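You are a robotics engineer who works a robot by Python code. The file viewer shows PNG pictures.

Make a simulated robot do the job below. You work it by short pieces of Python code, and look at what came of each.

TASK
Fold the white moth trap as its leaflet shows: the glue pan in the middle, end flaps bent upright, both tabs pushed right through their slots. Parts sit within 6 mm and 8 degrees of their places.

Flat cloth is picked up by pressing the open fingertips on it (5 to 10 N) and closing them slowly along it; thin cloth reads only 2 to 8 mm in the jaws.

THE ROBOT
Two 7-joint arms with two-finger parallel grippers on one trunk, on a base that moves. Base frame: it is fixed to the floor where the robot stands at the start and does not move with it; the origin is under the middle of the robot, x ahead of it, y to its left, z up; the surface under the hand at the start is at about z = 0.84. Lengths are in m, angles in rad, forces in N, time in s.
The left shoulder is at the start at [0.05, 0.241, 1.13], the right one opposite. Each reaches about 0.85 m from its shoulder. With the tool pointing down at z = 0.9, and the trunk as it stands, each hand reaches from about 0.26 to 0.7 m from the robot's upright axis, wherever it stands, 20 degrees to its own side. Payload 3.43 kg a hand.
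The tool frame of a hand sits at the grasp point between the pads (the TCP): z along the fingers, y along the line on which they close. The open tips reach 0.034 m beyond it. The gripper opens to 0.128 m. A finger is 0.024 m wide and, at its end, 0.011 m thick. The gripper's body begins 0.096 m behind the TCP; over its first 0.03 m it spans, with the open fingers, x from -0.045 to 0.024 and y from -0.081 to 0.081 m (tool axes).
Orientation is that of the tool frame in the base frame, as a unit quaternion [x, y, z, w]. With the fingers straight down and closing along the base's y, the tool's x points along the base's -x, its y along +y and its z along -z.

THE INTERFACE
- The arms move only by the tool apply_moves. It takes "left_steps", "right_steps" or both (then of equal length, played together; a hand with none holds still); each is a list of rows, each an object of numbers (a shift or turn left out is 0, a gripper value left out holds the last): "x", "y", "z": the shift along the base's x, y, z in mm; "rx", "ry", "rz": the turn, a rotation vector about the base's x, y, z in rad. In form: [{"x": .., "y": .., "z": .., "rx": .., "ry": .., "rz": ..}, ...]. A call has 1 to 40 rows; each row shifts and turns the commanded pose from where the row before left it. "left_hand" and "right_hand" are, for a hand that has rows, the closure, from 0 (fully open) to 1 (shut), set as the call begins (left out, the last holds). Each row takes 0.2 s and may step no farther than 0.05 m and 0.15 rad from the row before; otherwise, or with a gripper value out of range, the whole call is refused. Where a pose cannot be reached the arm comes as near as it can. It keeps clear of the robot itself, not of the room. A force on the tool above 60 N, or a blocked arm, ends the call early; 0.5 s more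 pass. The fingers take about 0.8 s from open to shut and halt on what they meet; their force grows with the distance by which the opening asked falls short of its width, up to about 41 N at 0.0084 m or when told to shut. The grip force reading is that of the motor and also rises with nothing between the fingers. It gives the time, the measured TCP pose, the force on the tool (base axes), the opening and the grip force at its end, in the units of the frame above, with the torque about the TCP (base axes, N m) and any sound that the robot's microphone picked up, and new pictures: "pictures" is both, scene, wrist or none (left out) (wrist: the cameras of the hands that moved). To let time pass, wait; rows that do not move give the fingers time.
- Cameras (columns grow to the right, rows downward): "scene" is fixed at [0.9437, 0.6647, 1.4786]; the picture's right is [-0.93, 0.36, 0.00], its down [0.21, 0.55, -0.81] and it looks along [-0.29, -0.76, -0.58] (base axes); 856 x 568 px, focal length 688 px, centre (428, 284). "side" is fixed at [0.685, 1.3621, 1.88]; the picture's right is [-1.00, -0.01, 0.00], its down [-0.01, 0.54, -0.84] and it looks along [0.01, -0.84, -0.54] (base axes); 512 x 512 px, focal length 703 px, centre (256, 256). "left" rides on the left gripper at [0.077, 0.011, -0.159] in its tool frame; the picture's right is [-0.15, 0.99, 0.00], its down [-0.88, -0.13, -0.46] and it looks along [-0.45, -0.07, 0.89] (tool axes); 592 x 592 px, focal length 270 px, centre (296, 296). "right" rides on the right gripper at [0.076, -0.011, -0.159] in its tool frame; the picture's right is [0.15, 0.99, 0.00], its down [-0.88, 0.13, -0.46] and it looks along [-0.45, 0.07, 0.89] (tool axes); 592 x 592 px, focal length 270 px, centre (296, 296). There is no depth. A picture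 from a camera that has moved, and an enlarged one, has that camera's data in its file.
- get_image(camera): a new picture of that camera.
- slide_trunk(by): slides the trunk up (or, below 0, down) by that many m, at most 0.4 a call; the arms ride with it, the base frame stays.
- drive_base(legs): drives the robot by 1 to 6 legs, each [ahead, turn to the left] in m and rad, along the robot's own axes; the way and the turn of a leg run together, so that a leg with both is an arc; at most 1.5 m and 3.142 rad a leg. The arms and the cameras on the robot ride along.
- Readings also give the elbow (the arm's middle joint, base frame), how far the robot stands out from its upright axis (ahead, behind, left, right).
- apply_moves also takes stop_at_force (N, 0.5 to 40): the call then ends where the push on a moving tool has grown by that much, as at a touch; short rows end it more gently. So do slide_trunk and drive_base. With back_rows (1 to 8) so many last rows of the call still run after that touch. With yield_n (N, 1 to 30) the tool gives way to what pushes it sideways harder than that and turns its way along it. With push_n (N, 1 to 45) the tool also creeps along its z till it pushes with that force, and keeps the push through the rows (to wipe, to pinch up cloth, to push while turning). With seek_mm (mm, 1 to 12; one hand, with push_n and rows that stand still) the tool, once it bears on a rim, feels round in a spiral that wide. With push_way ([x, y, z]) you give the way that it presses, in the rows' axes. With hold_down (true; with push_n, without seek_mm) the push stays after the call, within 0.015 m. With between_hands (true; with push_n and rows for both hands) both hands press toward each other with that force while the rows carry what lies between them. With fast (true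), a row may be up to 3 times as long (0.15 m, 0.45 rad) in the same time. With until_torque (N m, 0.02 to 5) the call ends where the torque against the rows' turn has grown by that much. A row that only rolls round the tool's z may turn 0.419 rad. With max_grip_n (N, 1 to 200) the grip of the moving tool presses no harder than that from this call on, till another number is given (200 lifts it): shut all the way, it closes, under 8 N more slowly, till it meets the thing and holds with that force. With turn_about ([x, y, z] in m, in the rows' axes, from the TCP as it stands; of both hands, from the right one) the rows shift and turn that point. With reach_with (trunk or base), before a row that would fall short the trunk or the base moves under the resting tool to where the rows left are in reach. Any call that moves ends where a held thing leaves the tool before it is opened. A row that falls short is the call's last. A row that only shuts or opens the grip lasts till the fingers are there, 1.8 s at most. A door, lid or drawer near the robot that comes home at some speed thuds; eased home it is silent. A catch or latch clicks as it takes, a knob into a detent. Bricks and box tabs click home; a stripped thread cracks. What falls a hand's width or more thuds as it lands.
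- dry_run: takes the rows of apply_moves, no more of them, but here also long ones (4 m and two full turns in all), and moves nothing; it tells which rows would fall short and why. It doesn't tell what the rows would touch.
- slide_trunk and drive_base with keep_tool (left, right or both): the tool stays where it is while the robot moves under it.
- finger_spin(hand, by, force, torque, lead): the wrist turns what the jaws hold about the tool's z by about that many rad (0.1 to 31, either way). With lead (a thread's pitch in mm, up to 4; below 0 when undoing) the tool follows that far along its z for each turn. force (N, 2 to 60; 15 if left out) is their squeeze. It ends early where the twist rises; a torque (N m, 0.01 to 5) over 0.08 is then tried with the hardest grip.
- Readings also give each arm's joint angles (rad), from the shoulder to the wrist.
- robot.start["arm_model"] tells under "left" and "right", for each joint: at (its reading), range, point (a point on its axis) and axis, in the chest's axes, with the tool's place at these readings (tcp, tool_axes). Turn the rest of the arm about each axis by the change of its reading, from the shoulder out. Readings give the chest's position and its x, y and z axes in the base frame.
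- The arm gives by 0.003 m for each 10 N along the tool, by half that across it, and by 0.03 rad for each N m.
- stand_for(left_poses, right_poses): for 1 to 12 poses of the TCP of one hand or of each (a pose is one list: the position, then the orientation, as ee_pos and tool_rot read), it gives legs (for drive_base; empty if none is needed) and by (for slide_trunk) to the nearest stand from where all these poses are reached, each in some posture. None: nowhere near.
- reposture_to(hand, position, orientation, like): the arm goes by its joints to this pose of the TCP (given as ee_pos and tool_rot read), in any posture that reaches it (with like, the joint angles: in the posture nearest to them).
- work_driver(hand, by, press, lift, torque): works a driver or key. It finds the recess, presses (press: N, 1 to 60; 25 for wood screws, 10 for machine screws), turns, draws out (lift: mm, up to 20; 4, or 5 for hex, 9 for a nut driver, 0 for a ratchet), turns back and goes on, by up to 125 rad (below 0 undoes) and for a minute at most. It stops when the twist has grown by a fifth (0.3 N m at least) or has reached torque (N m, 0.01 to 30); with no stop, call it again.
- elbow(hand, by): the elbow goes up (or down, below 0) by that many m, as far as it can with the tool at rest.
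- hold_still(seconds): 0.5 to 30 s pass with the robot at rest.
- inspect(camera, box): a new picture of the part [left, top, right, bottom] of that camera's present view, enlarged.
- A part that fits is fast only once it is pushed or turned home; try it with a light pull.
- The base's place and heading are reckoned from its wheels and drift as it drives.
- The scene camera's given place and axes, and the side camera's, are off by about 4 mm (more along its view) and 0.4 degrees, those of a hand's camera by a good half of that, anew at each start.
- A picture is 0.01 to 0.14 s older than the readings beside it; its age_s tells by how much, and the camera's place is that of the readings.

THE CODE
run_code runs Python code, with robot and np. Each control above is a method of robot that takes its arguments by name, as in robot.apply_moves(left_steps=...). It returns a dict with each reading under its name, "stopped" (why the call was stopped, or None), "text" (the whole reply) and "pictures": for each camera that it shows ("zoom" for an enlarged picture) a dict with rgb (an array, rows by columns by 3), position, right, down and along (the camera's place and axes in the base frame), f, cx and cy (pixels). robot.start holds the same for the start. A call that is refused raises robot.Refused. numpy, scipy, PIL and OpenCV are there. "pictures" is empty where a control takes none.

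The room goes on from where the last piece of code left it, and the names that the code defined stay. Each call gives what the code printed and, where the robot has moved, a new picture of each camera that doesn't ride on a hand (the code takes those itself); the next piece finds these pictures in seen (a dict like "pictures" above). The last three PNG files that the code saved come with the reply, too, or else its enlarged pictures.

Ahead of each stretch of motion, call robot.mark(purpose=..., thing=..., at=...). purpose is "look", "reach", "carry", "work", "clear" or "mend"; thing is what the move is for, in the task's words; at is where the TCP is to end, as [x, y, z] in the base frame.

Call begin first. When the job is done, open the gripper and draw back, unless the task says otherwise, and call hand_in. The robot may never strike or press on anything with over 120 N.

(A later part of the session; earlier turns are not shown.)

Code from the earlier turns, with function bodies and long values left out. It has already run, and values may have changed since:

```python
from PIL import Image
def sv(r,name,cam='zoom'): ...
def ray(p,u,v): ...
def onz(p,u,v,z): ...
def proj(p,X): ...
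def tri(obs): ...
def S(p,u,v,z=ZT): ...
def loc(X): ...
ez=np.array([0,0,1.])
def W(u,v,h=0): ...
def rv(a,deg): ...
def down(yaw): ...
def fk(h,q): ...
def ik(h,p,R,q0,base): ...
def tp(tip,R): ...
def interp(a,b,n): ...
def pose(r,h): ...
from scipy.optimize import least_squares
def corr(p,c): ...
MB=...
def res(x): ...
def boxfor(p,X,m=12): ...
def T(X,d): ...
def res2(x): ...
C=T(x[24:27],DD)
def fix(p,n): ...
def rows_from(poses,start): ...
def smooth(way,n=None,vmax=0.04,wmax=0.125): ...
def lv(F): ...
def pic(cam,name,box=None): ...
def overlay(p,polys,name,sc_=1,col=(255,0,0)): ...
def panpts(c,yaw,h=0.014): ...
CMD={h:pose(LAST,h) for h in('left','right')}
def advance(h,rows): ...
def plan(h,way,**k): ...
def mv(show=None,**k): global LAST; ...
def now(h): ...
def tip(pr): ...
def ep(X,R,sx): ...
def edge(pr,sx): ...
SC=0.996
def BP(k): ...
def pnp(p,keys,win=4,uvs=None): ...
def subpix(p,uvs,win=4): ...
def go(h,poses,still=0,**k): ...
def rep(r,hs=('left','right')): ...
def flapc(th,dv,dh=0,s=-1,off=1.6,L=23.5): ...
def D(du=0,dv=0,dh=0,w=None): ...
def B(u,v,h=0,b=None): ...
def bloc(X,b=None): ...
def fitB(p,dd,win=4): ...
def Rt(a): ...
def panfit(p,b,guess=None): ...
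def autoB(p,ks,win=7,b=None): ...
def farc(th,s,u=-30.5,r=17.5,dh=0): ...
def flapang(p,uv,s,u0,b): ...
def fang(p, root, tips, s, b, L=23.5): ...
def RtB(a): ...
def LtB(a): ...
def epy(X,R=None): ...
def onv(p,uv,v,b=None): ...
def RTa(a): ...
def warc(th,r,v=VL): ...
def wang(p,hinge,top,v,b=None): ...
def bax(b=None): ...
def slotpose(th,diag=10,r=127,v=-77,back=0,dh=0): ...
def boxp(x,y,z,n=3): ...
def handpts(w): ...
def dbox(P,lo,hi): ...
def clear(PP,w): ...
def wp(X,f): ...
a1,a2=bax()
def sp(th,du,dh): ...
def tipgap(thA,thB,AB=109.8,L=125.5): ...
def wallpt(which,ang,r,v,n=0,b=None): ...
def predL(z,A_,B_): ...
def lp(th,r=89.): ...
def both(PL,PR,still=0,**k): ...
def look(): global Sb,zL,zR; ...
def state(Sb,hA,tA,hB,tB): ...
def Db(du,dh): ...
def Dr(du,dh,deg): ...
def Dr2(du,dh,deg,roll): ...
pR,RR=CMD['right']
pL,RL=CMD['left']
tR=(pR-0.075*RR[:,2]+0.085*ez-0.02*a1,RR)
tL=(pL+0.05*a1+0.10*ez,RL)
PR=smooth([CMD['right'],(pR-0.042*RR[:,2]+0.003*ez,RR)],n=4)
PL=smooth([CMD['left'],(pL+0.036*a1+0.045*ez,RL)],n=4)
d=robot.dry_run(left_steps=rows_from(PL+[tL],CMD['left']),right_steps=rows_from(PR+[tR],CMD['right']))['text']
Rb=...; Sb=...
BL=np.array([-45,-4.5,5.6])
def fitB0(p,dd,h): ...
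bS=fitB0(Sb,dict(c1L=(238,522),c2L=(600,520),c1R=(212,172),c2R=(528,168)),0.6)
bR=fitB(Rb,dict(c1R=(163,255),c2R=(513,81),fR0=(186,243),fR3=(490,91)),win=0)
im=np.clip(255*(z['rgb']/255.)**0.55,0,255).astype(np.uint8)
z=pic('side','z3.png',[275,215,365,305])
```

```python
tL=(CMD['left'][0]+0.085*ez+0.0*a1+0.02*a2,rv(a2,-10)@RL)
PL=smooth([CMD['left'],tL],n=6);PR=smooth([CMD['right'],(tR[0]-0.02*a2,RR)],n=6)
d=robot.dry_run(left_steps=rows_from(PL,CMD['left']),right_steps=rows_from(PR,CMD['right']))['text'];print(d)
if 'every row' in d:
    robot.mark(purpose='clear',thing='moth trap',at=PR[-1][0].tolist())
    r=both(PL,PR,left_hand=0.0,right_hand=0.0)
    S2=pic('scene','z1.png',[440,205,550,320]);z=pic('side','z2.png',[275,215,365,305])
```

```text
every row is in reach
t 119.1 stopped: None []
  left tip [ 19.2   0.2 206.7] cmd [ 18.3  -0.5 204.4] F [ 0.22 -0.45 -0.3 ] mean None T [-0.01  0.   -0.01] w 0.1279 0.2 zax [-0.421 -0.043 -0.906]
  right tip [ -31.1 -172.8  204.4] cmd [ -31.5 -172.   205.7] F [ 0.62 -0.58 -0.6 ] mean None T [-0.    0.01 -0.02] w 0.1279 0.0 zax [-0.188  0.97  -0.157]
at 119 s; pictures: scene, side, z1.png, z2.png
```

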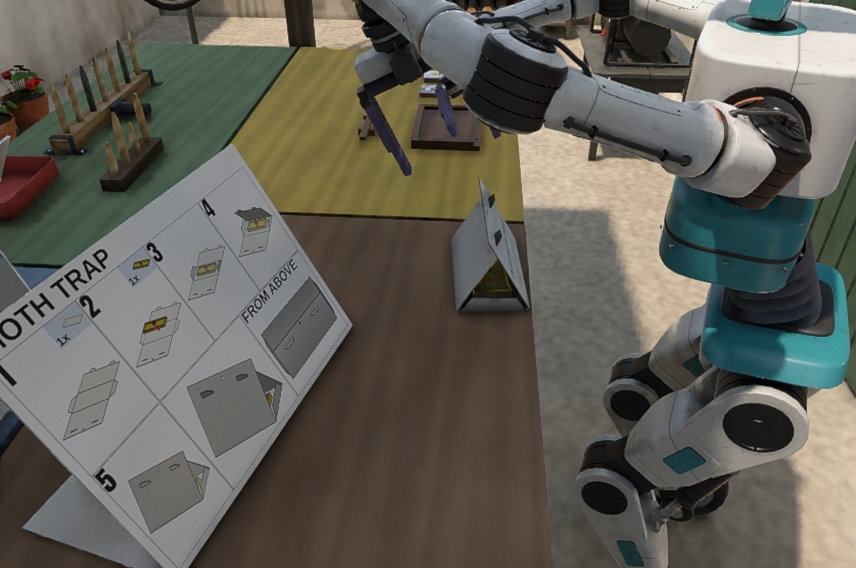

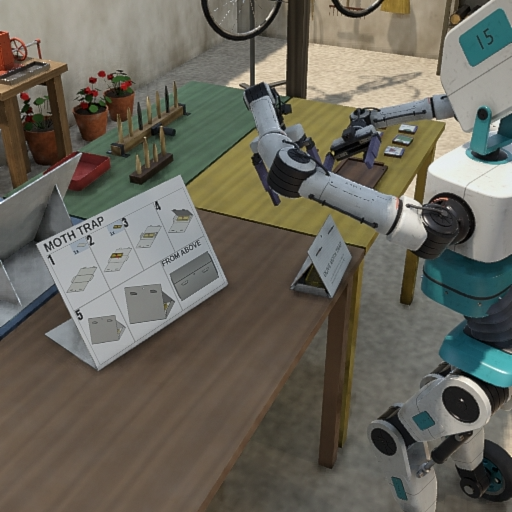

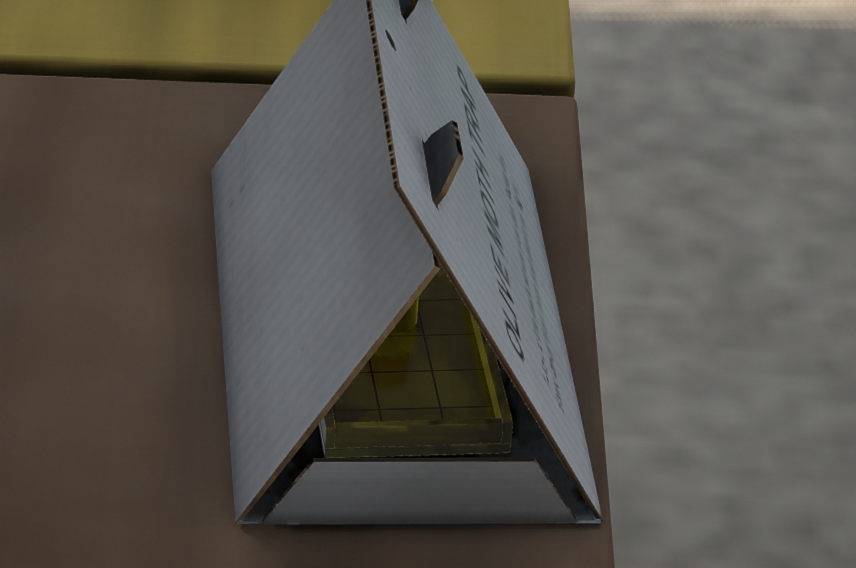

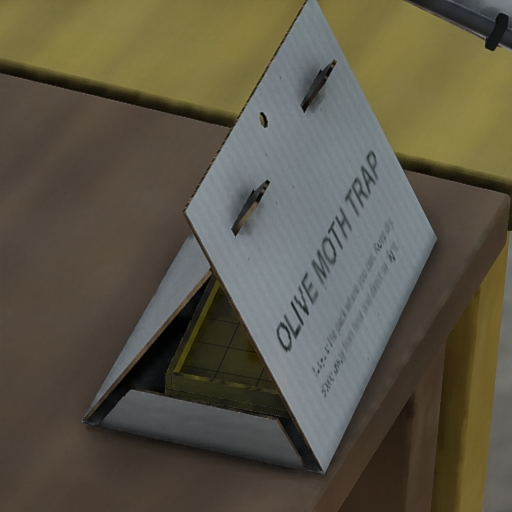

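Request:
hand_in()

```text
Handed in.
```

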